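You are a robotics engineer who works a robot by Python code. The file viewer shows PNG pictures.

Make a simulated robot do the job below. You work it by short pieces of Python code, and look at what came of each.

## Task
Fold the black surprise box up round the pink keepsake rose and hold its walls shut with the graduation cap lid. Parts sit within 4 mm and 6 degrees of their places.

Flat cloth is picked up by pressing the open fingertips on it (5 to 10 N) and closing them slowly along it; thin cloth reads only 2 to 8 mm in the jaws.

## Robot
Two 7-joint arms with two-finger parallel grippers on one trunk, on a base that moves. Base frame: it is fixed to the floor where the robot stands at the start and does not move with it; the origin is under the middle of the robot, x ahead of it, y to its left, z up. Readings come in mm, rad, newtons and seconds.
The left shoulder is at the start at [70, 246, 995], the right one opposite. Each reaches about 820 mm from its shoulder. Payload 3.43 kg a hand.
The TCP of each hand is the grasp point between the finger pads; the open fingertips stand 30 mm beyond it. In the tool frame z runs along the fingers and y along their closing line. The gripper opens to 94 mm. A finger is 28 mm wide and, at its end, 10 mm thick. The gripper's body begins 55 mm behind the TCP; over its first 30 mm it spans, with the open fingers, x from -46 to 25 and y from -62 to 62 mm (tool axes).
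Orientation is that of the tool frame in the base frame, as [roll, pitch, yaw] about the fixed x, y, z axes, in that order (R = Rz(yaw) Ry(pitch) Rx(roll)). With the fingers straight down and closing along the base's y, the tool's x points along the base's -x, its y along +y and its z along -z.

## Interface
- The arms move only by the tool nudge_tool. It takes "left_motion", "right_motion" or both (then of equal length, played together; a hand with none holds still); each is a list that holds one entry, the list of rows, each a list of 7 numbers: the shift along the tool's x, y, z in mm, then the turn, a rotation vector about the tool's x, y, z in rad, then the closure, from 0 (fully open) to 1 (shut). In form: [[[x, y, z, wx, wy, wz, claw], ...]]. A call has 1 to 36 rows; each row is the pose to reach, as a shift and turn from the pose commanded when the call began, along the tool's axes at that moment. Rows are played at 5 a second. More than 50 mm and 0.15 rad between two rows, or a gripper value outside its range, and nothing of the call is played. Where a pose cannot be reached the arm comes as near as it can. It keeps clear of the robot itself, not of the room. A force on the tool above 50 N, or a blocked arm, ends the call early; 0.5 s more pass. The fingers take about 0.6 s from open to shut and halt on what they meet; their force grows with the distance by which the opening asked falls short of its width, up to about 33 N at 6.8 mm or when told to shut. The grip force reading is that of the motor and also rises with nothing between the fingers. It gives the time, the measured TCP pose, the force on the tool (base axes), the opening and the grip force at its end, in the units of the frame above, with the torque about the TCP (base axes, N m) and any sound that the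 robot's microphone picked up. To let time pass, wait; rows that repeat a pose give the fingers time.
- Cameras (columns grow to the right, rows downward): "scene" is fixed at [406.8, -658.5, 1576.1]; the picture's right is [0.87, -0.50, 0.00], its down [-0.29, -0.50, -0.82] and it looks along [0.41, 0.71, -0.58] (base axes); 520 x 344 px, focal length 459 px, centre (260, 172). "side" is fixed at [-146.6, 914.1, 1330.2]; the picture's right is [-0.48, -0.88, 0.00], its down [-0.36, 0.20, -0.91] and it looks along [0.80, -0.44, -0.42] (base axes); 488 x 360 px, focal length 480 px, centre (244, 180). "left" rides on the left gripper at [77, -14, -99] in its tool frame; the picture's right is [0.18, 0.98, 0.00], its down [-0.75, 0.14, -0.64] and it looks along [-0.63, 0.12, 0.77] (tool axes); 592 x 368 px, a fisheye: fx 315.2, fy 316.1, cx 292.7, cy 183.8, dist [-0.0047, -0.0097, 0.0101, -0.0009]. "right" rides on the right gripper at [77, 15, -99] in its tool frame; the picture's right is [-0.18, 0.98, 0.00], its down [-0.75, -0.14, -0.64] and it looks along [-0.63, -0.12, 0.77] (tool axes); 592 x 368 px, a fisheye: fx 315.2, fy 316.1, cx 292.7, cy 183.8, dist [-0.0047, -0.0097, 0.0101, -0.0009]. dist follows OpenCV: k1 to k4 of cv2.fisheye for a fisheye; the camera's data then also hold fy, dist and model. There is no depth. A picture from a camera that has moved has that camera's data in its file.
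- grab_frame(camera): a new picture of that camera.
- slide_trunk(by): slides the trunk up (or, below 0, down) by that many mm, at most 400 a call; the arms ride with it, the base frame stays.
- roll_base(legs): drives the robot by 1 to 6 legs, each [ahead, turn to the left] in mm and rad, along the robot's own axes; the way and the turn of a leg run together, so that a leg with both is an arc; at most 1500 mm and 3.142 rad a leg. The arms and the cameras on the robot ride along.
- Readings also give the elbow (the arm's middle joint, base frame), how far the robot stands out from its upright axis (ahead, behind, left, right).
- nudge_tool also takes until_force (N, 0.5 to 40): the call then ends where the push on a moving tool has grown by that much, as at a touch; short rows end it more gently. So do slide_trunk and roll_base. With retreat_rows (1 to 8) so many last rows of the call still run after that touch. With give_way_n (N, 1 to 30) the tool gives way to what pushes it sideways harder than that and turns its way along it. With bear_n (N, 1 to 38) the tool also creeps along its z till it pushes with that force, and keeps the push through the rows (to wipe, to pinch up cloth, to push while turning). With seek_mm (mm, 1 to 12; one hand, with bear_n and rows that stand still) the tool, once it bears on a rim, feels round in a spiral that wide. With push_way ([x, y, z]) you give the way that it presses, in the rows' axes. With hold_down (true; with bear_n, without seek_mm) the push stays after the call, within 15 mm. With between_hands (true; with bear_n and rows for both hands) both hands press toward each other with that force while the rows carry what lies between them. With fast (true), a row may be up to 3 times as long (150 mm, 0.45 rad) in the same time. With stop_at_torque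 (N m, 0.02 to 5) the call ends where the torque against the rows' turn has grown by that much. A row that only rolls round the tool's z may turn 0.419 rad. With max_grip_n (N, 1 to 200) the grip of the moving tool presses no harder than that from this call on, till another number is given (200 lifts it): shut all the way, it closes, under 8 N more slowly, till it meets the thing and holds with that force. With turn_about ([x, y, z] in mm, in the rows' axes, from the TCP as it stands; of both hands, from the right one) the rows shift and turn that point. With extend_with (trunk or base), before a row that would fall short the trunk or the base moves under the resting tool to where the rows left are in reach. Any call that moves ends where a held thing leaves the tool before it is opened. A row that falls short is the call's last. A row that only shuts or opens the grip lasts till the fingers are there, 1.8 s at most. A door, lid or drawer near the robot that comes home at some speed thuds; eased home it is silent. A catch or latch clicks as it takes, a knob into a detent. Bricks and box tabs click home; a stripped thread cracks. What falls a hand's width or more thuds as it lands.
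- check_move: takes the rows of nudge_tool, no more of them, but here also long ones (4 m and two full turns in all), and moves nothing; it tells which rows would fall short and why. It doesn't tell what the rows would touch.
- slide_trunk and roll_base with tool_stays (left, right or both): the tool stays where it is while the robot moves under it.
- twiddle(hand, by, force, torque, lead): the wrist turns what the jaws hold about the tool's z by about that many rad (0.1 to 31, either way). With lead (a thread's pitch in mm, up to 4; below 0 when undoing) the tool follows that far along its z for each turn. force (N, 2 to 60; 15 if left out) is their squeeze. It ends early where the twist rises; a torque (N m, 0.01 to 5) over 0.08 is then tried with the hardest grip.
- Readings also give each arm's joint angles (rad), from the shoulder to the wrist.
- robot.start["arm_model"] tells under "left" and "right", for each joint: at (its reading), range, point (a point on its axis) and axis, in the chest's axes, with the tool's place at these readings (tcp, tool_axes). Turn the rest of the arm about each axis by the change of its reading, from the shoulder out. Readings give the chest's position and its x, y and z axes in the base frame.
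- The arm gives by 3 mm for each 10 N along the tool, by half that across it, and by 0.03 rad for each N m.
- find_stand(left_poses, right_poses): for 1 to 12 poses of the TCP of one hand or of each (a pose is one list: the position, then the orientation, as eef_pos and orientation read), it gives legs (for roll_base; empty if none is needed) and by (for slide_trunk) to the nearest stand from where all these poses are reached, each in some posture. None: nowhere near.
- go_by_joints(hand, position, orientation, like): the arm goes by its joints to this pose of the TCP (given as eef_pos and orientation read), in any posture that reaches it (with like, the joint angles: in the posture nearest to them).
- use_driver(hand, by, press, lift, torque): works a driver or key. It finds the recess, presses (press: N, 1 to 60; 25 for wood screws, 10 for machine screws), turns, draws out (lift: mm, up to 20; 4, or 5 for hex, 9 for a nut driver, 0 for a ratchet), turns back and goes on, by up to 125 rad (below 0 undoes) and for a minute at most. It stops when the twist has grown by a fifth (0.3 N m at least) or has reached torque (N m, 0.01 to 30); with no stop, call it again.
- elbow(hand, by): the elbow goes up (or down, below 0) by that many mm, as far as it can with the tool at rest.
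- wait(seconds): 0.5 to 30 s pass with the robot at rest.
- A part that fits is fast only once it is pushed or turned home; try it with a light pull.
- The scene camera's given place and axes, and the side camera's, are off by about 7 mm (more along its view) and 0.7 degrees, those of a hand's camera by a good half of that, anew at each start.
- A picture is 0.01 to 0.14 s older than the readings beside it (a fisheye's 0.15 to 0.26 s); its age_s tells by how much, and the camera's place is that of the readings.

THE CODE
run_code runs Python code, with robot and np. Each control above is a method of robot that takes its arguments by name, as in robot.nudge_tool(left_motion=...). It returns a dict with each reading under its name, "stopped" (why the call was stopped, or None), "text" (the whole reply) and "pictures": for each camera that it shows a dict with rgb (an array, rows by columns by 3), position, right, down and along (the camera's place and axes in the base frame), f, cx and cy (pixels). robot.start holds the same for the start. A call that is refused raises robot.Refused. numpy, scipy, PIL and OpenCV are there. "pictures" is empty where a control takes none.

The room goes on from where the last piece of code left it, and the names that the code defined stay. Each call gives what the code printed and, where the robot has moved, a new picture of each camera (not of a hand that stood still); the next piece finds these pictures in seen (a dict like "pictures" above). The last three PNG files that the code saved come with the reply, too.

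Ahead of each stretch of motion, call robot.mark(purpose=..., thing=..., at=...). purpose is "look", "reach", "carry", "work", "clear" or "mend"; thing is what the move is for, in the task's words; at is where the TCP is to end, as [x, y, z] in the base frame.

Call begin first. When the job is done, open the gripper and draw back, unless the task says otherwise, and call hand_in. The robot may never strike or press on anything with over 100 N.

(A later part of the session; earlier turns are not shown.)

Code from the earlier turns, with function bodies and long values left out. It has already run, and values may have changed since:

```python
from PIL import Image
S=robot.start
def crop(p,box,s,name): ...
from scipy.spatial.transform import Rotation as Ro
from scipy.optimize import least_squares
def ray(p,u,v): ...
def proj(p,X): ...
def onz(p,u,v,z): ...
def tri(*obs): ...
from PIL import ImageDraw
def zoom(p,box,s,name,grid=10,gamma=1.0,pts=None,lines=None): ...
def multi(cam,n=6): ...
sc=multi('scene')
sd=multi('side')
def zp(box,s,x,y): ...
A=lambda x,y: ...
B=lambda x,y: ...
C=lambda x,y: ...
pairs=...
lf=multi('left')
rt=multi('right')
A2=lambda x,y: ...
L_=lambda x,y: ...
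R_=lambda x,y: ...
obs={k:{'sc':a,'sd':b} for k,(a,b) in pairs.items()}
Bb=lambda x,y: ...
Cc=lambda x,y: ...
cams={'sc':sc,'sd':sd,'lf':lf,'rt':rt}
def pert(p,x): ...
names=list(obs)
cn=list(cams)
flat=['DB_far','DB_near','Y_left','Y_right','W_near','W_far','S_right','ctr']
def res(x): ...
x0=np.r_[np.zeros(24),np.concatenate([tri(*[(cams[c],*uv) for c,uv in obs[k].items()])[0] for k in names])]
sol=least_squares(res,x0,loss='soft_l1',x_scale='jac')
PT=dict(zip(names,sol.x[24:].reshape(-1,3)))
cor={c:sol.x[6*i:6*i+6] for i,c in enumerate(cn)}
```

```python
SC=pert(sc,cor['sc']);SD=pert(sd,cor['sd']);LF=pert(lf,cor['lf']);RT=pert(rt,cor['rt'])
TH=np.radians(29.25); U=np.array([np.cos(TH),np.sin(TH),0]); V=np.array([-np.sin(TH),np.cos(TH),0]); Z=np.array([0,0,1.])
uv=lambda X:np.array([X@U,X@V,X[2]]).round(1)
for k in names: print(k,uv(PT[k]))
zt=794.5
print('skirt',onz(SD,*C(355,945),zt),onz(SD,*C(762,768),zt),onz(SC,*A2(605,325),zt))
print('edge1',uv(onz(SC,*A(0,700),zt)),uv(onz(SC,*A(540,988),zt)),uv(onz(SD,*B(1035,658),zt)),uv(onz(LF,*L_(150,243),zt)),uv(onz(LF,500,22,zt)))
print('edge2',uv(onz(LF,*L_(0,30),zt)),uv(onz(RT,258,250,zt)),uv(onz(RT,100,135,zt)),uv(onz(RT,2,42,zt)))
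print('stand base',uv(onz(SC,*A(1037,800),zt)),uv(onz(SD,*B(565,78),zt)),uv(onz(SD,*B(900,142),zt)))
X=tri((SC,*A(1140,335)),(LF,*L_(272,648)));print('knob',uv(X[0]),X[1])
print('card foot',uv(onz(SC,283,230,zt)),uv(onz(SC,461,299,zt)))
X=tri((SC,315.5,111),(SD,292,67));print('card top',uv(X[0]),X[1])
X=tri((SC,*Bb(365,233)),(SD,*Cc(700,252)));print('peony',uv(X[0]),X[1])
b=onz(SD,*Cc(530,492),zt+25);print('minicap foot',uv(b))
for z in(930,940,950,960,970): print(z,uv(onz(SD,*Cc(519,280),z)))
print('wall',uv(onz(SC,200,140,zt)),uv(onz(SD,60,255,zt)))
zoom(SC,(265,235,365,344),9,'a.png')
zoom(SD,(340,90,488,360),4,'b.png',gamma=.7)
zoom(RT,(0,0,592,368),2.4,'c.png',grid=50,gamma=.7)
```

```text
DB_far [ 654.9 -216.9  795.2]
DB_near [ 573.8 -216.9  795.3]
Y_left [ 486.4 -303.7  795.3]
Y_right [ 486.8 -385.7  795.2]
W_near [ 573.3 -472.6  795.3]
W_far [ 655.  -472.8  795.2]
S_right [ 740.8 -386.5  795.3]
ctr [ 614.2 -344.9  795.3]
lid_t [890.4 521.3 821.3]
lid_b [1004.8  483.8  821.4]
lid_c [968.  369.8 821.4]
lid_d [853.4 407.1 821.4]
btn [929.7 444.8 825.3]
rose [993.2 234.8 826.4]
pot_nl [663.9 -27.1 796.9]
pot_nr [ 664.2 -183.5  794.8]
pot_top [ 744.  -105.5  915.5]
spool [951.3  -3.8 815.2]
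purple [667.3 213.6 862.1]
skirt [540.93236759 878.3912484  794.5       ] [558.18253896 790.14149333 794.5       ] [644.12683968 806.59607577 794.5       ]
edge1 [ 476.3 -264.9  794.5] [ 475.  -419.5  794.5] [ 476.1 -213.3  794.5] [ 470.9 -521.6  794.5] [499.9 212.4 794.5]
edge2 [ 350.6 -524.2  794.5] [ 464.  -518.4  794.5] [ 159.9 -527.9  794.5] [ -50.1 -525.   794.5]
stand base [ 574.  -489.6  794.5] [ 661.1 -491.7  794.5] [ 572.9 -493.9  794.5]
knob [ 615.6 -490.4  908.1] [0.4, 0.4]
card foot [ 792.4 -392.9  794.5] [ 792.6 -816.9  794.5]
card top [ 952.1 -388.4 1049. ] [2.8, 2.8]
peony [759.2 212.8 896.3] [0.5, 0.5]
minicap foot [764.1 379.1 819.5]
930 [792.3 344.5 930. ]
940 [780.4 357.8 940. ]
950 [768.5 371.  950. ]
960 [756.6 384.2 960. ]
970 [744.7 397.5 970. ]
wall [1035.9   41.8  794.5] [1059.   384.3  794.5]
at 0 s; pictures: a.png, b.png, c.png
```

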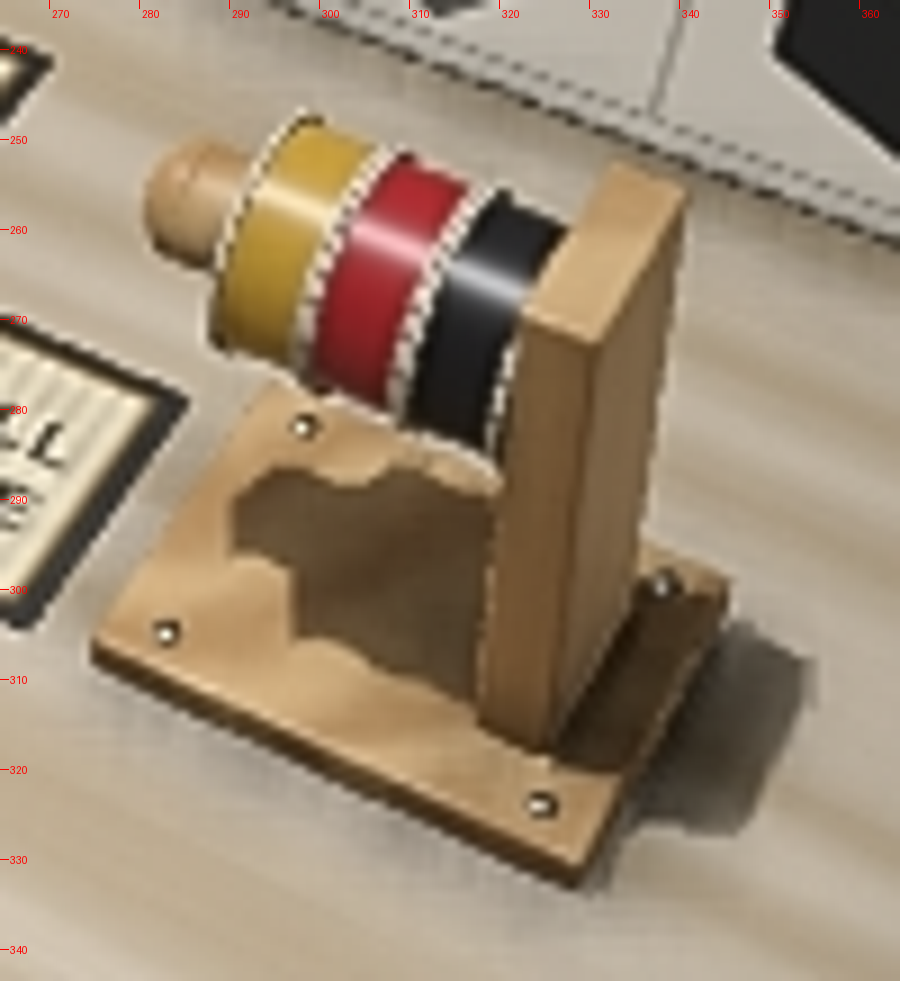

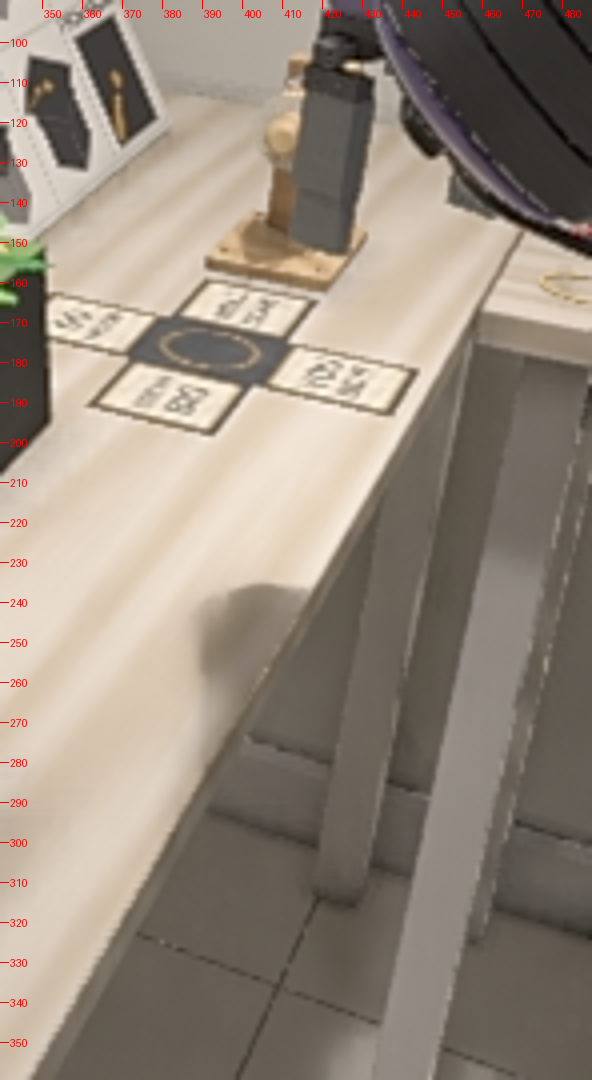

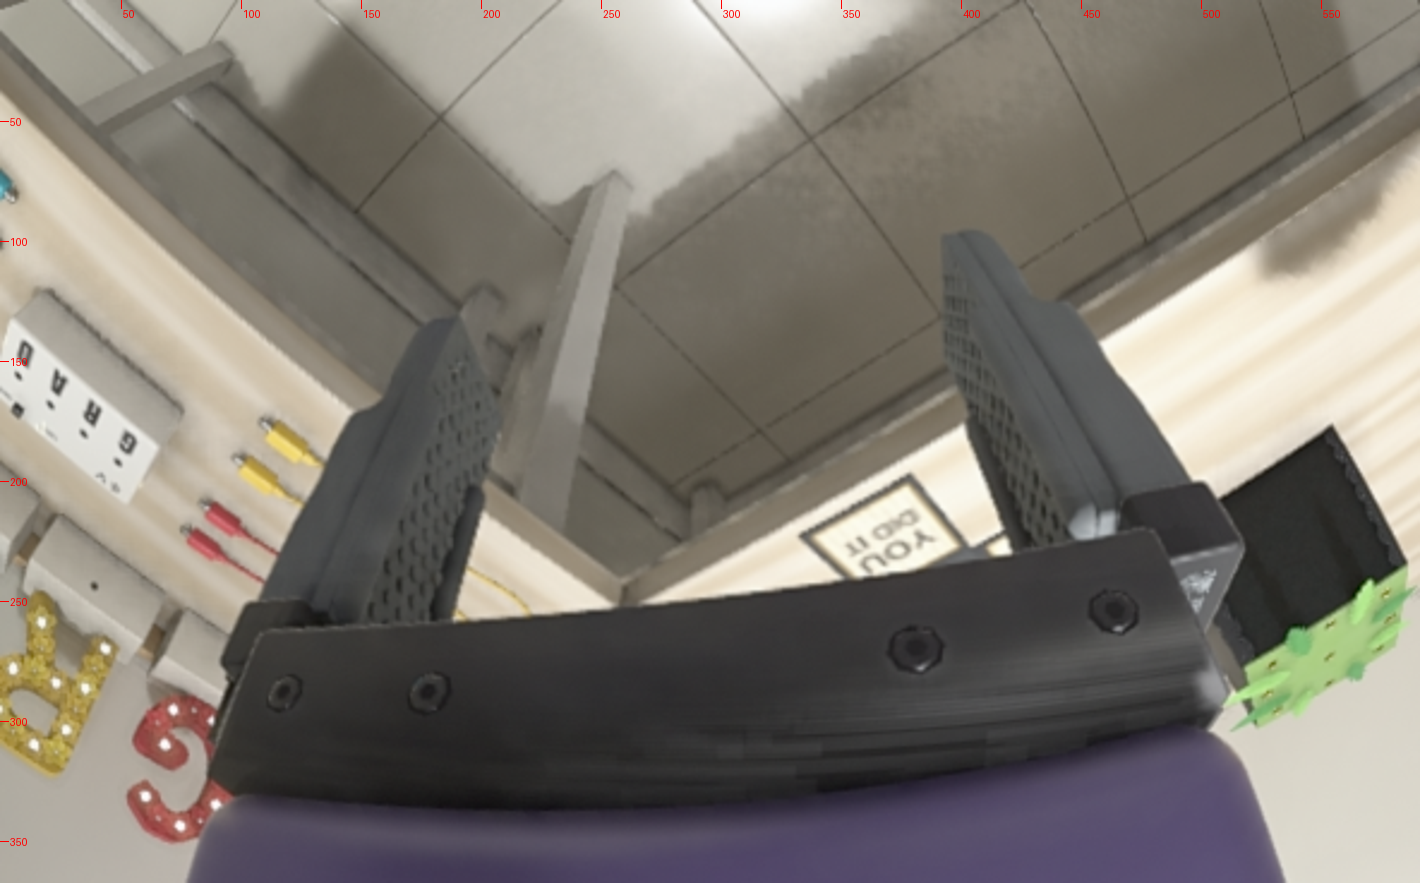

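```python
AM=S['arm_model']
def fk(h,q,full=False):
    m=AM[h]; R=np.eye(3); t=np.zeros(3); pts=[];axs=[]
    for i in range(7):
        a=np.array(m['axis'][i]);a=a/np.linalg.norm(a); p=np.array(m['point'][i])
        pts.append(R@p+t); axs.append(R@a)
        Ri=Ro.from_rotvec(a*(q[i]-m['at'][i])).as_matrix()
        t=R@(p-Ri@p)+t; R=R@Ri
    P_=R@np.array(m['tcp'])+t; Rt=R@np.array(m['tool_axes']).T
    return (P_,Rt,np.array(pts),np.array(axs)) if full else (P_,Rt)
def ik(h,p,R,q0,it=80):
    m=AM[h]; lo,hi=np.array(m['range']).T; q=np.array(q0,float)
    for _ in range(it):
        P_,Rt,pts,axs=fk(h,q,True)
        e=np.r_[(p-P_)/300,Ro.from_matrix(R@Rt.T).as_rotvec()]
        if np.linalg.norm(e)<1e-3: break
        J=np.r_[np.cross(axs,P_-pts).T/300,axs.T]
        free=np.ones(7)
        for _2 in range(2):
            Jf=J*free; dq=Jf.T@np.linalg.solve(Jf@Jf.T+0.002*np.eye(6),e)
            hit=((q+dq<lo+.03)&(dq<0))|((q+dq>hi-.03)&(dq>0))
            if not hit.any(): break
            free[hit]=0
        dq*=min(1,0.3/np.abs(dq).max()); q=np.clip(q+dq,lo+.03,hi-.03)
    return q,np.linalg.norm(e)
def W(u,v,z): return u*U+v*V+z*Z
def Rdown(yaw_deg,tilt=0,side=0):
    # yaw: table-frame heading in which the hand camera looks; tilt>0: fingers point that way too
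    a=TH+np.radians(yaw_deg); f=np.array([np.cos(a),np.sin(a),0]); l=np.cross(Z,f)
    R=np.c_[-f,l,-Z]
    return R@Ro.from_euler('y',-np.radians(tilt)).as_matrix()@Ro.from_euler('x',np.radians(side)).as_matrix()
print(Rdown(-29.25).round(2),Rdown(-29.25,30).round(2))
def tochest(st,p,R):
    x,y,hd,cz=st; Rc=Ro.from_euler('z',hd).as_matrix()
    return Rc.T@(p-np.array([x,y,cz])),Rc.T@R
def stand(u,v,hd,cz=1000): p=W(u,v,0); return (p[0],p[1],TH+np.radians(hd),cz)
def test(st,h,p,R,q0=None):
    q,e=ik(h,*tochest(st,p,R),AM[h]['at'] if q0 is None else q0); return q,e
for su in [(200,-20,-33),(215,-30,-33),(220,0,-38),(215,-120,-29)]:
    st=stand(*su,1020); print(su)
    for nm,h,p,R in [('rose','left',W(993,235,832),Rdown(0,15)),('rose0','left',W(993,235,832),Rdown(0,0)),('lid','left',W(930,445,852),Rdown(-18)),('boxL','left',W(614,-345,830),Rdown(-60)),('boxL','left',W(614,-345,915),Rdown(-90)),
        ('farR','right',W(728,-345,825),Rdown(0)),('farL','left',W(728,-345,825),Rdown(0)),('rightR','right',W(614,-458,825),Rdown(-90)),('leftL','left',W(614,-230,825),Rdown(-90)),('nearR','right',W(500,-345,825),Rdown(0))]:
        q,e=test(st,h,p,R); print('  ',nm,q.round(2),round(e,3))
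```

```text
[[-1.  0.  0.]
 [ 0.  1.  0.]
 [ 0.  0. -1.]] [[-0.87  0.    0.5 ]
 [ 0.    1.    0.  ]
 [-0.5   0.   -0.87]]
(200, -20, -33)
   rose [ 2.58  1.02 -0.04  1.29  1.81  1.   -2.93] 0.14
   rose0 [ 2.5   1.15  0.23  1.2   1.52  1.37 -2.94] 0.304
   lid [-0.13  2.05  2.54  1.51  1.37  0.89 -2.94] 0.592
   boxL [ 1.84  0.09  1.22  1.3   1.44  1.57 -2.9 ] 0.057
   boxL [ 2.17  0.29  1.11  1.57  1.5   1.36 -2.94] 0.565
   farR [ 1.81 -0.17  0.9   0.67 -0.38 -1.62  0.59] 0.0
   farL [ 1.84 -0.05  0.94  0.82  1.76  1.58 -2.34] 0.0
   rightR [ 2.21  0.12  0.46  1.34 -0.19 -1.18  1.81] 0.0
   leftL [ 2.11  0.51  1.01  1.93  1.35  1.3  -2.94] 0.371
   nearR [ 2.33  0.45  0.76  2.02 -0.73 -1.15  0.85] 0.0
(215, -30, -33)
   rose [ 2.66  1.28  0.18  1.31  1.38  1.25 -2.97] 0.118
   rose0 [ 2.66  1.23  0.18  1.23  1.4   1.43 -2.94] 0.375
   lid [-0.3   2.22  2.54  1.52  1.7   0.68 -2.94] 0.608
   boxL [ 1.98  0.02  1.04  1.35  1.71  1.43 -2.92] 0.0
   boxL [ 2.15  0.33  1.16  1.6   1.46  1.41 -2.94] 0.575
   farR [ 1.87 -0.11  0.9   0.86 -0.41 -1.54  0.63] 0.001
   farL [ 1.88  0.01  0.95  0.97  1.75  1.53 -2.24] 0.0
   rightR [ 2.26  0.14  0.45  1.44 -0.22 -1.13  1.82] 0.001
   leftL [ 2.04  0.5   1.08  1.99  1.31  1.35 -2.94] 0.258
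   nearR [ 2.36  0.46  0.75  2.09 -0.75 -1.12  0.89] 0.0
(220, 0, -38)
   rose [ 2.92  1.2  -0.2   1.39  1.57  1.16 -2.97] 0.025
   rose0 [ 2.81  1.28  0.04  1.28  1.38  1.48 -2.97] 0.254
   lid [ 2.68  0.72 -0.84  1.66  2.04  0.44 -2.94] 0.6
   boxL [ 1.98  0.05  1.03  1.32  1.71  1.44 -2.89] 0.0
   boxL [ 2.13  0.36  1.16  1.57  1.45  1.45 -2.94] 0.554
   farR [ 1.78 -0.24  0.93  0.6  -0.38 -1.65  0.53] 0.001
   farL [ 1.88  0.05  0.94  0.97  1.75  1.53 -2.21] 0.0
   rightR [ 2.17  0.08  0.49  1.27 -0.18 -1.22  1.76] 0.0
   leftL [ 2.02  0.53  1.1   1.97  1.31  1.39 -2.94] 0.224
   nearR [ 2.3   0.44  0.79  1.99 -0.73 -1.17  0.79] 0.0
(215, -120, -29)
   rose [ 2.76  1.28  0.05  1.27  1.37  1.15 -2.94] 0.269
   rose0 [ 2.63  1.27  0.21  1.27  1.3   1.37 -2.94] 0.409
   lid [ 2.68  0.75 -0.83  1.56  2.    0.33 -2.94] 0.694
   boxL [ 2.07  0.21  1.04  1.68  1.67  1.35 -2.83] 0.0
   boxL [ 2.4   0.42  0.96  1.85  1.68  1.25 -2.94] 0.571
   farR [ 1.96 -0.14  0.89  1.04 -0.4  -1.44  0.8 ] 0.0
   farL [ 1.99  0.22  0.95  1.35  1.71  1.42 -2.14] 0.0
   rightR [ 2.39  0.06  0.46  1.66 -0.2  -1.    1.96] 0.001
   leftL [ 2.4   0.47  0.74  2.2   1.6   1.02 -2.94] 0.212
   nearR [ 2.43  0.29  0.81  2.18 -0.7  -1.    1.08] 0.0
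at 0 s; pictures: none, as the robot has not moved
```

```python
qm=[2.3,0.5,0.8,1.5,0,-1.5,1.4]
for su in [(200,0,-33),(215,0,-36),(215,-30,-33),(230,-30,-33)]:
    st=stand(*su,1020); print(su)
    for nm,h,p,R in [('rose20','left',W(993,235,834),Rdown(0,20)),('rose10','left',W(993,235,832),Rdown(0,10)),('lid','left',W(930,445,852),Rdown(-18)),('lid72','left',W(930,445,852),Rdown(72)),('lidhi','left',W(930,445,950),Rdown(20)),('boxL','left',W(614,-345,834),Rdown(-40,20)),('boxL','left',W(614,-345,915),Rdown(0))]:
        q,e=test(st,h,p,R,qm); q2,e2=test(st,h,p,R); print('  ',nm,q.round(2),round(e,3),'|',q2.round(2),round(e2,3))
def pose6(p,R): return [float(x) for x in np.r_[p,Ro.from_matrix(R).as_euler('xyz')]]
r=robot.find_stand(left_poses=[pose6(W(993,235,834),Rdown(0,20)),pose6(W(930,445,852),Rdown(20)),pose6(W(614,-345,834),Rdown(-40,20))],right_poses=[pose6(W(728,-345,825),Rdown(0)),pose6(W(614,-458,825),Rdown(-90))])
print(r)
```

```text
(200, 0, -33)
   rose20 [ 2.43  1.2   0.36  1.26 -1.02 -1.16  0.79] 0.0 | [ 2.48  1.15  0.24  1.28  1.57  1.1  -2.96] 0.01
   rose10 [ 2.23  1.09  0.47  1.04 -0.73 -1.36  0.7 ] 0.0 | [ 2.55  1.08  0.11  1.22  1.66  1.18 -2.94] 0.207
   lid [ 2.4   1.35  0.46  0.73 -0.68 -1.81  0.09] 0.0 | [-0.08  2.1   2.54  1.57  1.45  0.84 -2.94] 0.571
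   lid72 [ 2.43  1.34  0.38  0.73 -0.64 -1.79  1.65] 0.001 | [ 2.46  1.32  0.32  0.73  1.43  1.77 -2.6 ] 0.001
   lidhi [ 2.48  1.23  0.47  0.57 -0.54 -2.08  0.83] 0.001 | [ 0.57  1.97  2.44  1.39  1.32  1.59 -2.94] 0.337
   boxL [ 2.27 -0.17  0.75  1.48 -0.72 -0.89  1.36] 0.0 | [ 2.06  0.    1.    1.48  1.49  1.15 -2.2 ] 0.0
   boxL [ 2.25 -0.21  0.77  1.09 -0.05 -1.51  1.84] 0.0 | [ 2.09 -0.09  1.04  1.09  1.82  1.65 -2.1 ] 0.001
(215, 0, -36)
   rose20 [ 2.61  1.48  0.43  1.39 -1.25 -1.39  0.93] 0.0 | [ 2.79  1.4   0.16  1.39  1.22  1.3  -2.97] 0.0
   rose10 [ 2.48  1.25  0.34  1.2  -0.87 -1.4   0.79] 0.0 | [ 2.69  1.3   0.18  1.32  1.34  1.37 -2.97] 0.133
   lid [ 2.79  1.66  0.6   0.89 -1.07 -2.11  0.3 ] 0.0 | [ 2.68  0.65 -0.85  1.7   2.17  0.36 -2.94] 0.599
   lid72 [ 2.75  1.66  0.63  0.89 -1.06 -2.11  1.87] 0.001 | [ 2.77  1.66  0.62  0.89  0.63  2.11 -2.71] 0.001
   lidhi [ 2.75  1.49  0.72  0.78 -0.88 -2.35  1.08] 0.001 | [ 0.24  2.12  2.54  1.3   1.62  1.48 -2.97] 0.333
   boxL [ 2.32 -0.15  0.73  1.57 -0.74 -0.86  1.42] 0.001 | [ 2.09  0.05  0.99  1.57  1.46  1.15 -2.12] 0.0
   boxL [ 2.3  -0.15  0.76  1.21 -0.06 -1.45  1.87] 0.0 | [ 2.13 -0.01  1.04  1.21  1.81  1.61 -2.01] 0.001
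(215, -30, -33)
   rose20 [ 2.61  1.32  0.26  1.33 -1.1  -1.22  0.79] 0.0 | [ 2.71  1.18  0.02  1.36  1.57  1.06 -2.96] 0.023
   rose10 [ 2.36  1.19  0.41  1.12 -0.81 -1.38  0.7 ] 0.0 | [ 2.65  1.01 -0.11  1.32  1.82  1.06 -2.94] 0.178
   lid [ 2.57  1.39  0.28  0.71 -0.68 -1.81  0.03] 0.0 | [-0.3   2.22  2.54  1.52  1.7   0.68 -2.94] 0.608
   lid72 [ 2.48  1.43  0.48  0.71 -0.76 -1.86  1.64] 0.0 | [ 2.51  1.41  0.41  0.71  1.24  1.85 -2.68] 0.0
   lidhi [ 2.49  1.3   0.63  0.54 -0.67 -2.15  0.82] 0.0 | [ 0.15  2.17  2.54  1.33  1.73  1.34 -2.94] 0.368
   boxL [ 2.36 -0.14  0.74  1.65 -0.77 -0.82  1.42] 0.001 | [ 2.11  0.07  1.    1.65  1.45  1.13 -2.1 ] 0.0
   boxL [ 2.35 -0.13  0.78  1.31 -0.09 -1.41  1.84] 0.0 | [ 2.15  0.02  1.06  1.31  1.81  1.58 -1.99] 0.0
(230, -30, -33)
   rose20 [ 2.63  1.47  0.4   1.41 -1.24 -1.37  0.89] 0.0 | [ 2.83  1.28  0.    1.41  1.42  1.17 -2.97] 0.001
   rose10 [ 2.47  1.25  0.35  1.22 -0.87 -1.4   0.76] 0.0 | [ 2.73  1.27  0.12  1.34  1.39  1.33 -2.97] 0.157
   lid [ 2.77  1.58  0.48  0.85 -0.98 -2.01  0.21] 0.0 | [ 2.68  0.81 -0.69  1.54  1.83  0.62 -2.94] 0.614
   lid72 [ 2.63  1.58  0.62  0.85 -0.97 -2.01  1.78] 0.0 | [ 2.59  1.58  0.64  0.85  0.83  2.01 -2.7 ] 0.0
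   lidhi [ 2.66  1.43  0.72  0.73 -0.83 -2.28  0.98] 0.0 | [ 0.13  2.19  2.54  1.34  1.75  1.34 -2.94] 0.364
   boxL [ 2.38 -0.16  0.76  1.67 -0.76 -0.81  1.45] 0.001 | [ 2.13  0.05  1.    1.67  1.45  1.13 -2.06] 0.0
   boxL [ 2.37 -0.14  0.79  1.34 -0.08 -1.39  1.86] 0.0 | [ 2.16  0.01  1.07  1.34  1.82  1.57 -1.95] 0.001
{'stopped': None, 'text': 'legs: [[0.0, 0.464], [335.4, 0.0], [0.0, -0.464]]\nby: 100.0', 'legs': [[0.0, 0.464], [335.4, 0.0], [0.0, -0.464]], 'by': 100.0, 'pictures': {}}
at 0 s; pictures: scene, side
```

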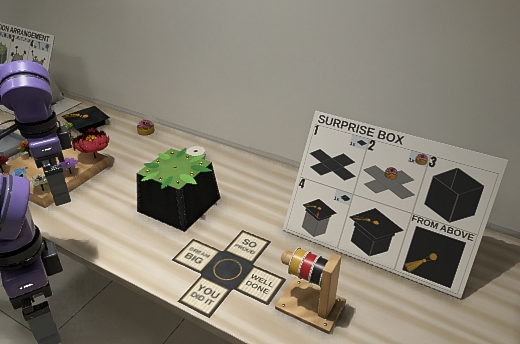

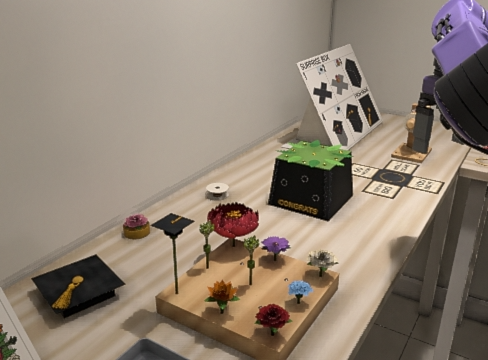

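```python
LAST=dict(S)
def show(r,h=None):
    global LAST
    LAST=r
    print('t',r['time_s'],'stopped',r['stopped'])
    for hh in (['left','right'] if h is None else [h]):
        print(hh,'uvz',uv(np.array(r[hh+'_eef_pos'])),'F',r[hh+'_contact_force'],'M',r[hh+'_moment'],'w',r[hh+'_grip_width'],'gf',r[hh+'_gripper_force'],'q',r[hh+'_joint angles'])
tgt=W(215,-15,0); d=tgt[:2]-np.array([5.2,-1.8]); a=np.arctan2(d[1],d[0]); hd=TH+np.radians(-33)
legs=[[0,a-0.002],[float(np.linalg.norm(d)),0],[0,hd-a]]; print(legs)
robot.mark(purpose='reach',thing='pink keepsake rose',at=[752,690,835])
r=robot.roll_base(legs=[[float(x) for x in l] for l in legs]); print(r['text']); LAST=r
```

```text
[[0, np.float64(0.45703285831956053)], [211.62285337611442, 0], [0, np.float64(-0.5244827052693479)]]
time_s: 4.6
left_eef_pos: [625.8, 248.0, 1042.6]
left_orientation: [-3.141, -0.001, 3.068]
left_contact_force: [0.1, -0.7, -0.4]
left_moment: [-0.05, 0.01, 0.03]
left_grip_width: 94.0
left_gripper_force: 0.0
left_joint angles: [2.681, 0.738, 0.948, 1.829, 1.691, 1.988, -2.944]
left_elbow: [409.4, 497.4, 1193.1]
right_eef_pos: [523.8, -37.3, 1018.2]
right_orientation: [-3.141, 0.001, 3.07]
right_contact_force: [-0.8, 0.3, -0.3]
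right_moment: [-0.02, -0.02, -0.05]
right_grip_width: 93.8
right_gripper_force: 0.0
right_joint angles: [2.962, 0.511, 0.826, 2.063, 0.005, -1.637, 1.438]
right_elbow: [300.7, -284.3, 1252.2]
trunk travel left (down, up): [-575.0, 265.0]
robot x, y, heading: [192.5, 88.8, -0.071]
stands out: [478.0, 272.0, 503.0, 443.0]
chest position: [191.0, 91.9, 994.1]
chest axes: [[0.9973, -0.074, 0.0], [0.074, 0.9973, -0.0005], [0.0001, 0.0005, 1.0]]
at 5 s; pictures: scene, right, left, side
```

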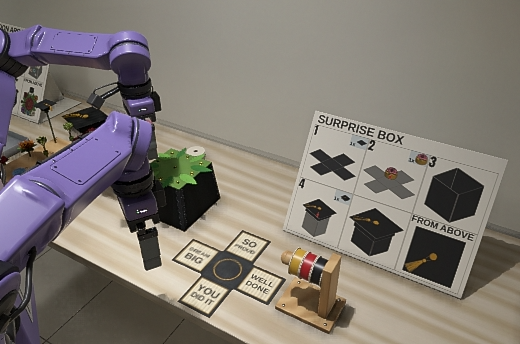

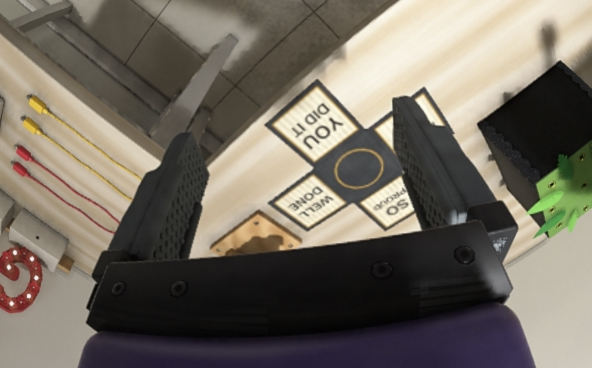

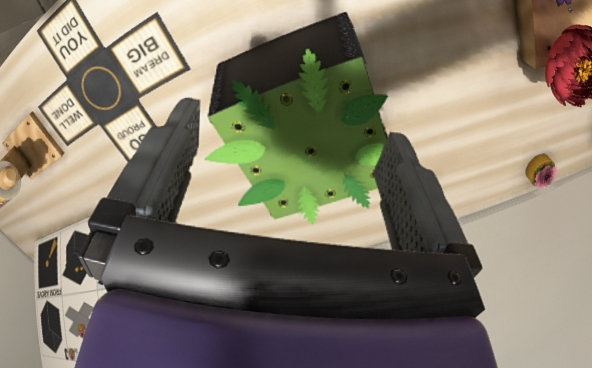

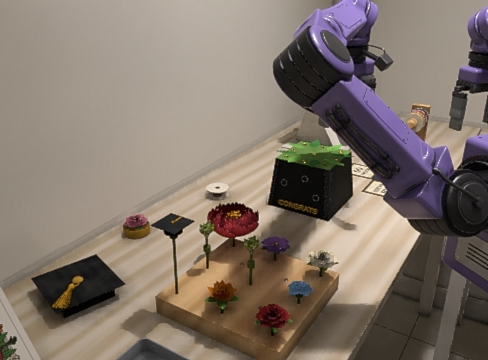

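```python
lf1=multi('left',4);rt1=multi('right',4); sc1=multi('scene',3)
zoom(rt1,(250,60,470,250),6,'a.png',grid=20)
zoom(lf1,(20,0,220,180),6,'b.png',grid=20)
zoom(lf1,(500,130,592,210),10,'c.png',grid=10)
```

```text
at 5 s; pictures: a.png, b.png, c.png
```

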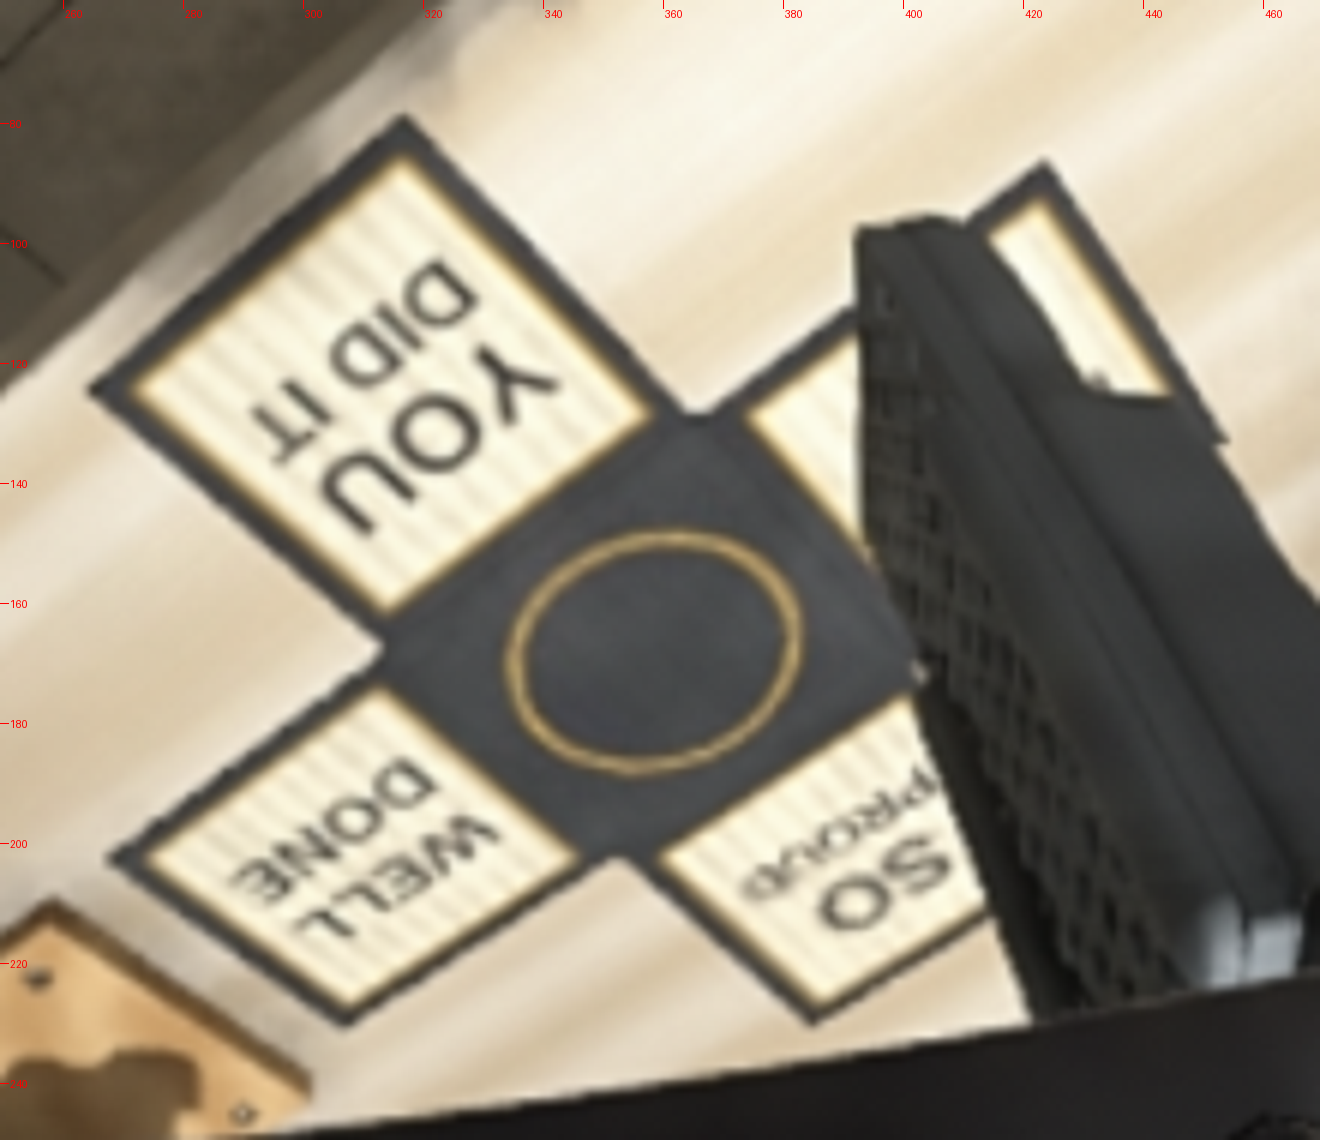

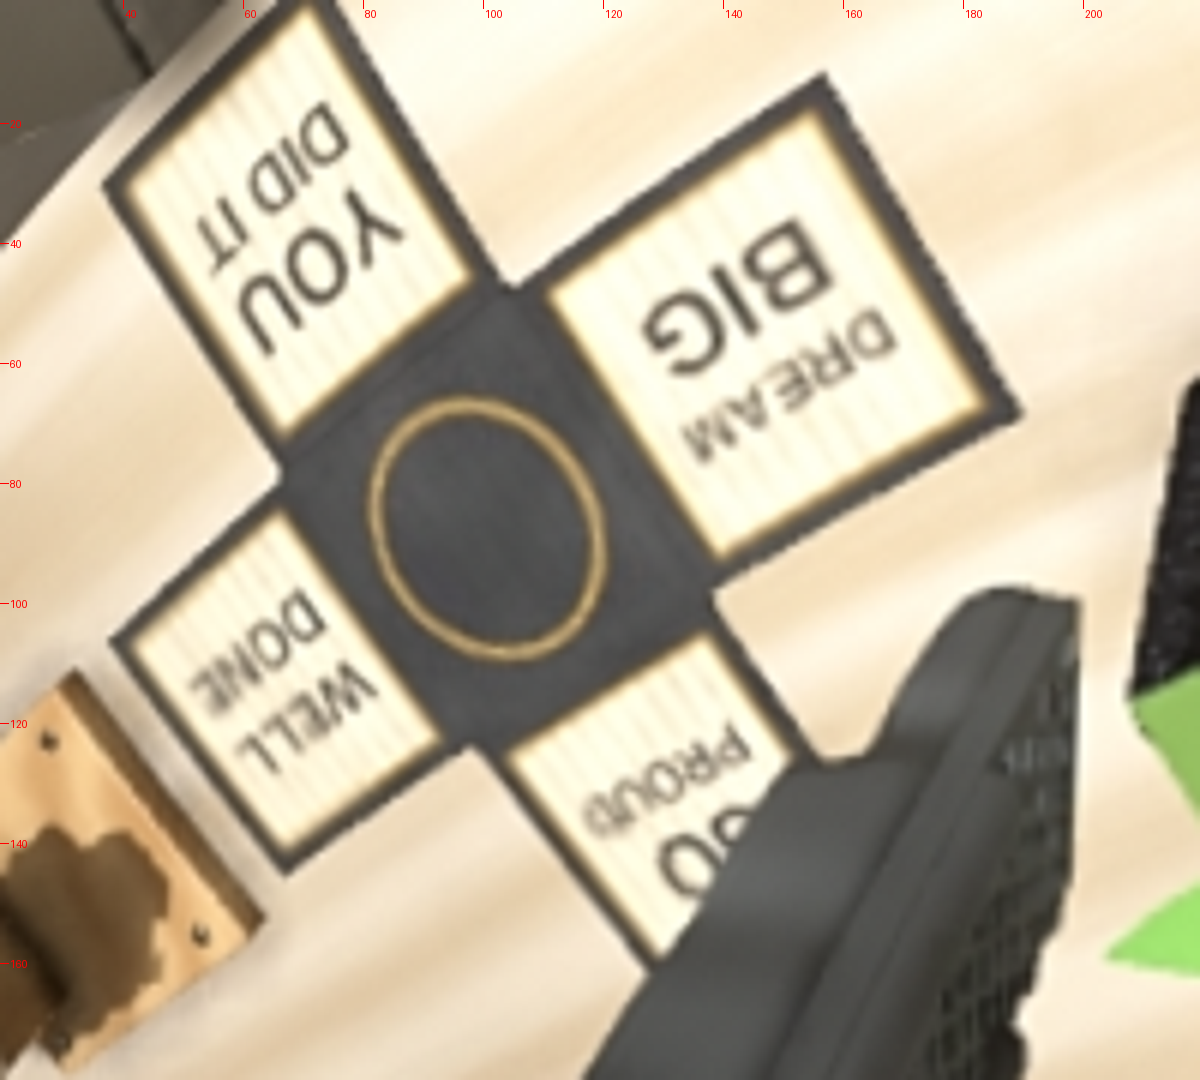

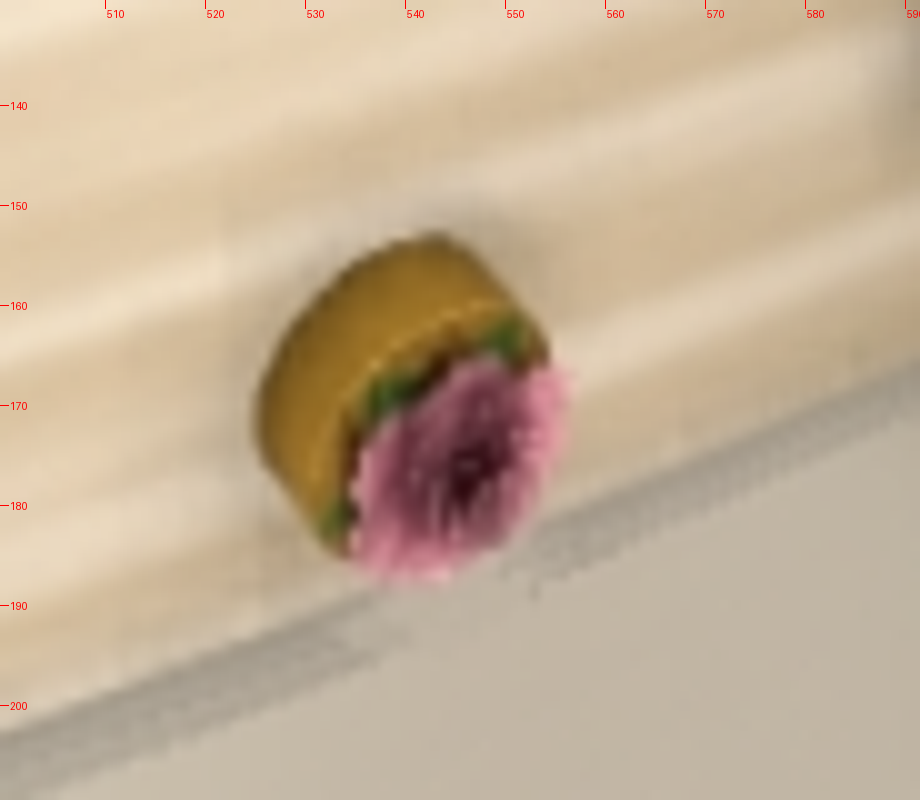

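```python
views={'sc':('scene',sc),'sd':('side',sd),'lf':('left',lf),'rt':('right',rt),'lf1':('left',lf1),'rt1':('right',rt1)}
R1=lambda x,y:zp((250,60),6,x,y); L1=lambda x,y:zp((20,0),6,x,y)
obs['Y_left']['rt1']=R1(404,111); obs['Y_right'].update(rt1=R1(85,390),lf1=L1(99,186))
obs['W_near'].update(rt1=R1(104,859),lf1=L1(107,639)); obs['W_far'].update(rt1=R1(345,1029),lf1=L1(285,879))
obs['S_right']['rt1']=R1(812,1028); obs['DB_near'].update(rt1=R1(1045,157),lf1=L1(825,70)); obs['DB_far'].update(lf1=L1(1026,414))
obs['ctr'].update(rt1=R1(655,657),lf1=L1(484,532))
obs['rose']['lf1']=zp((500,130),10,468,475); obs['pot_top']['lf1']=(310.5,151)
del obs['purple']
def pertc(p,x):
    q=dict(p); Rc=np.c_[p['right'],p['down'],p['along']]
    Rc=Ro.from_matrix(Rc).as_matrix()
    q['position']=np.array(p['position'])+Rc@x[:3]
    Rn=Rc@Ro.from_rotvec(x[3:]).as_matrix()
    q['right'],q['down'],q['along']=Rn.T
    return q
CN=['scene','side','left','right']
def bundle(extra=None,verbose=True):
    global MC,PT,VC
    names=list(obs); vn=[v for v in views if views[v][0] in('left','right')]
    n0=24+6*len(vn)
    def cams_(x):
        cc={}
        for v,(c,p) in views.items():
            e=x[6*CN.index(c):6*CN.index(c)+6].copy()
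            if v in vn: e=e+x[24+6*vn.index(v):30+6*vn.index(v)]
            cc[v]=pertc(p,e)
        return cc
    def res(x):
        r=[];cc=cams_(x)
        for i in range(4):
            f=1 if i<2 else .55
            r+=list(x[6*i:6*i+3]/(4.5*f))+list(x[6*i+3:6*i+6]/(0.007*f))
        e=x[24:n0].reshape(-1,6); r+=list((e[:,:3]/0.6).ravel())+list((e[:,3:]/0.0012).ravel())
        X=dict(zip(names,x[n0:].reshape(-1,3)))
        for v in views:
            ks=[k for k in names if v in obs[k]]
            if ks: r+=list(((proj(cc[v],[X[k] for k in ks])-np.array([obs[k][v] for k in ks]))/0.45).ravel())
        z=np.array([X[k][2] for k in flat]); r+=list((z-z.mean())/0.4)
        z=np.array([X[k][2] for k in ['lid_t','lid_b','lid_c','lid_d']]); r+=list((z-z.mean())/0.4)
        if extra: r+=list(extra(X,x))
        return np.array(r)
    x0=np.r_[np.zeros(n0),np.concatenate([tri(*[(views[c][1],*uv_) for c,uv_ in obs[k].items()])[0] for k in names])]
    sol=least_squares(res,x0,loss='soft_l1',x_scale='jac')
    MC={c:sol.x[6*i:6*i+6] for i,c in enumerate(CN)}; PT=dict(zip(names,sol.x[n0:].reshape(-1,3))); VC=cams_(sol.x)
    if verbose:
        for c in CN: print(c,MC[c].round(4))
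        print('max res',np.abs(sol.fun).max().round(2),'rms',sol.fun.std().round(2))
        for k in names: print(k,uv(PT[k]))
bundle()
def cam(c,n=3): return pertc(multi(c,n),MC[c])
def cur(h,r=None):
    r=r or LAST
    return np.array(r[h+'_eef_pos'],float),Ro.from_euler('xyz',r[h+'_orientation']).as_matrix()
def curst(r=None):
    r=r or LAST; c=r['chest position']; return (c[0],c[1],r['robot x, y, heading'][2],c[2])
for yaw,t,s in[(10,20,0),(20,20,0),(20,15,0),(30,15,0),(20,10,0)]:
    for z in (836,930):
        q,e=test(curst(),'left',W(993,235,z),Rdown(yaw,t,s),LAST['left_joint angles']); print(yaw,t,z,q.round(2),round(e,3))
```

```text
scene [-1.5581e+00  1.2256e+00  3.9314e+00 -1.9000e-03  7.0000e-04  6.2000e-03]
side [-1.3480e-01  2.5189e+00  1.3762e+00 -1.1000e-03 -5.7000e-03 -4.1000e-03]
left [ 1.0968e+00  1.3120e+00 -5.3072e+00 -1.2000e-03  4.4000e-03 -1.7000e-03]
right [-7.1430e-01  6.6370e-01  2.2602e+00  2.7000e-03  6.0000e-04 -1.0000e-03]
max res 2.14 rms 0.48
DB_far [ 652.5 -213.6  797. ]
DB_near [ 571.4 -213.8  797.1]
Y_left [ 484.7 -300.5  797.2]
Y_right [ 485.1 -382.4  797.2]
W_near [ 571.3 -468.8  797.1]
W_far [ 653.3 -468.6  797. ]
S_right [ 739.3 -382.1  797.2]
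ctr [ 612.3 -341.5  797.3]
lid_t [886.  522.4 824. ]
lid_b [999.7 485.2 824.1]
lid_c [963.3 371.7 824.1]
lid_d [849.3 408.8 824.1]
btn [925.1 446.4 828. ]
rose [989.  236.8 828.1]
pot_nl [661.  -25.3 798.6]
pot_nr [ 661.5 -180.7  796.7]
pot_top [ 741.2 -103.3  916.5]
spool [ 9.475e+02 -8.000e-01  8.171e+02]
10 20 836 [ 2.56  1.28  0.37  1.33  1.26  1.34 -2.83] 0.0
10 20 930 [ 2.76  1.12  0.23  1.26  1.39  1.48 -2.96] 0.0
20 20 836 [ 2.48  1.27  0.47  1.32  1.18  1.41 -2.65] 0.0
20 20 930 [ 2.6   1.22  0.54  1.25  1.12  1.66 -2.83] 0.0
20 15 836 [ 2.41  1.22  0.49  1.22  1.3   1.46 -2.76] 0.0
20 15 930 [ 2.57  1.12  0.46  1.14  1.29  1.67 -2.91] 0.0
30 15 836 [ 2.37  1.19  0.52  1.2   1.27  1.5  -2.59] 0.0
30 15 930 [ 2.42  1.18  0.72  1.12  1.08  1.81 -2.78] 0.0
20 10 836 [ 2.35  1.15  0.5   1.11  1.43  1.51 -2.86] 0.0
20 10 930 [ 2.6   1.    0.25  1.08  1.57  1.62 -2.95] 0.029
at 5 s; pictures: none, as the robot has not moved
```

```python
from scipy.interpolate import PchipInterpolator
from scipy.spatial.transform import Slerp
def path(h,wps,claw,step=40,rstep=0.11,ease=True,n=None):
    p0,R0=cur(h); Ps=[p0]+[np.array(w[0],float) for w in wps]; Rs=Ro.from_matrix([R0]+[w[1] for w in wps])
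    seg=[max(np.linalg.norm(Ps[i+1]-Ps[i])/step,(Rs[i+1]*Rs[i].inv()).magnitude()/rstep,1e-3) for i in range(len(wps))]
    s=np.r_[0,np.cumsum(seg)]; f=PchipInterpolator(s,np.array(Ps)); g=Slerp(s,Rs)
    N=n or int(np.ceil(s[-1]*(1.3 if ease else 1)))+(1 if ease else 0)
    while True:
        t=np.arange(1,N+1)/N
        if ease: t=0.45*t+0.55*(3*t**2-2*t**3)
        ss=np.clip(t*s[-1],0,s[-1]); PP=f(ss); RR=g(ss)
        dp=np.linalg.norm(np.diff(np.r_[[p0],PP],axis=0),axis=1).max()
        Ra=Ro.from_matrix(np.r_[[R0],RR.as_matrix()]); dr=(Ra[1:]*Ra[:-1].inv()).magnitude().max()
        if (dp<48 and dr<0.143) or n: break
        N+=1
    cl=np.interp(t,[0,1],claw) if np.ndim(claw) else np.full(N,claw)
    return [[float(x) for x in np.r_[R0.T@(PP[i]-p0),Ro.from_matrix(R0.T@RR[i].as_matrix()).as_rotvec(),cl[i]]] for i in range(N)]
def chk(h,rows):
    r=robot.check_move(**{h+'_motion':[rows]}); print(len(rows),'rows;',r['text'][:600]); return r
def go(h,rows,**k):
    r=robot.nudge_tool(**{h+'_motion':[rows]},**k); show(r,h)
    for kk in r:
        if 'sound' in kk or 'heard' in kk: print(kk,r[kk])
    return r
Rr=Rdown(20,15)
ZT=796.0
g=W(989,237,ZT+14)-Rr[:,2]*22   # TCP at the grasp
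pre=g-Rr[:,2]*85
rows=path('left',[(pre,Rr)],0.0); chk('left',rows)
```

```text
16 rows; every row is in reach
at 5 s; pictures: scene, side
```

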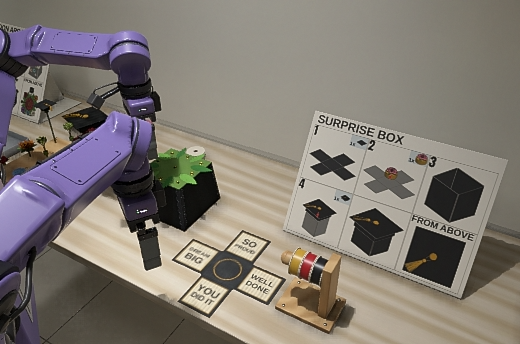

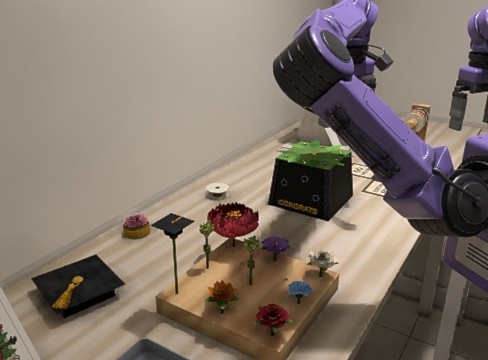

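```python
robot.mark(purpose='reach',thing='pink keepsake rose',at=[float(x) for x in g])
r=go('left',rows)
lf2=multi('left',4)
zoom(lf2,(200,40,592,260),3.4,'a.png',grid=20)
```

```text
t 8.3 stopped None
left uvz [962.8 228.  914.1] F [0.7, -0.2, -0.4] M [-0.03, 0.0, -0.03] w 94.0 gf 0.0 q [2.646, 1.306, 0.55, 1.354, 1.033, 1.796, -2.843]
at 8 s; pictures: scene, left, side, a.png
```

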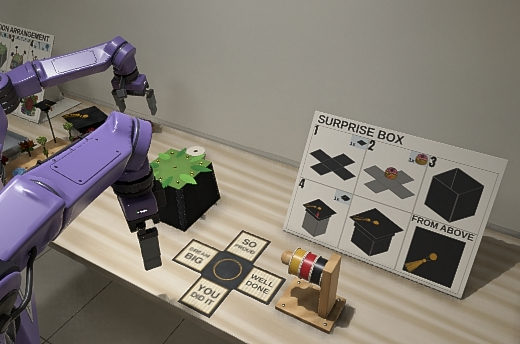

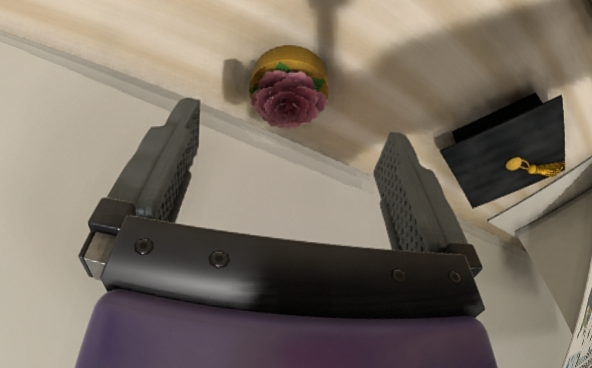

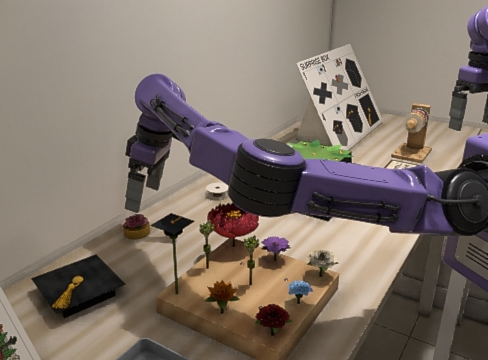

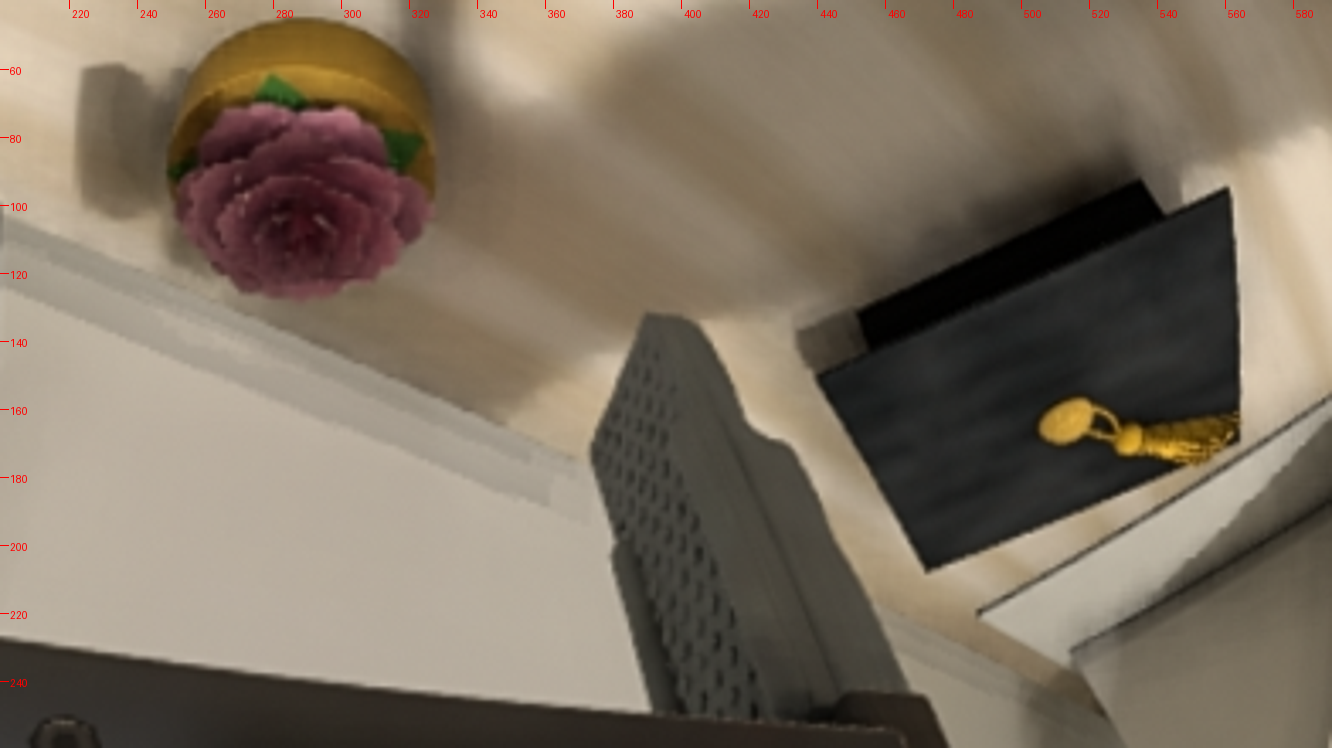

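```python
print('elbow',uv(np.array(LAST['left_elbow'])),LAST['chest position'])
views['lf2']=('left',lf2)
L2=lambda x,y:zp((200,40),1332/392,x,y)
obs['lid_d']['lf2']=L2(1229,186); obs['lid_c']['lf2']=L2(816,375); obs['lid_b']['lf2']=L2(927,574); obs['btn']['lf2']=L2(1066,422)
obs['rose']['lf2']=L2(298,228)
obs['sk_d']={'lf2':L2(1141,178),'sd':C(762,768)}; obs['sk_c']={'lf2':L2(855,312),'sc':A2(605,325)}
bundle()
def circ(c,r,z,n=48): a=np.linspace(0,2*np.pi,n); return np.c_[c[0]+r*np.cos(a),c[1]+r*np.sin(a),np.full(n,z)]
c=PT['rose']; p=VC['lf2']
zoom(p,(235,30,345,140),9,'a.png',gamma=.7,lines=[proj(p,circ(c,28,ZT)),proj(p,circ(c,28,ZT+20))])
zoom(p,(490,140,580,190),14,'b.png',gamma=.6)
```

```text
elbow [ 611.8  345.8 1065. ] [191.1, 91.8, 994.6]
scene [-4.2960e+00  7.7130e-01  3.0921e+00 -5.0000e-04  3.2000e-03  5.9000e-03]
side [-9.7440e-01  1.9156e+00 -3.8196e+00 -1.4000e-03 -8.2000e-03 -2.4000e-03]
left [ 3.0439e+00  1.7755e+00 -6.3958e+00 -2.6000e-03  6.9000e-03  7.0000e-04]
right [8.5620e-01 5.0510e-01 1.9896e+00 2.5000e-03 2.2000e-03 2.0000e-04]
max res 3.39 rms 0.62
DB_far [ 655.  -211.8  796.7]
DB_near [ 573.4 -211.9  796.7]
Y_left [ 486.4 -298.8  796.9]
Y_right [ 486.8 -380.7  796.8]
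W_near [ 573.2 -467.4  796.7]
W_far [ 655.5 -467.3  796.7]
S_right [ 742.  -380.7  796.8]
ctr [ 614.4 -339.9  796.9]
lid_t [890.1 525.8 823.7]
lid_b [1004.9  488.8  824. ]
lid_c [967.2 373.9 823.7]
lid_d [852.9 411.4 823.8]
btn [929.4 449.4 827.7]
rose [995.2 241.9 829.4]
pot_nl [663.6 -23.  798.6]
pot_nr [ 664.  -178.7  796.6]
pot_top [ 743.8 -101.4  916.9]
spool [951.2   1.1 817.3]
sk_d [871.7 421.2 796.9]
sk_c [960.3 396.8 793.3]
at 8 s; pictures: a.png, b.png
```

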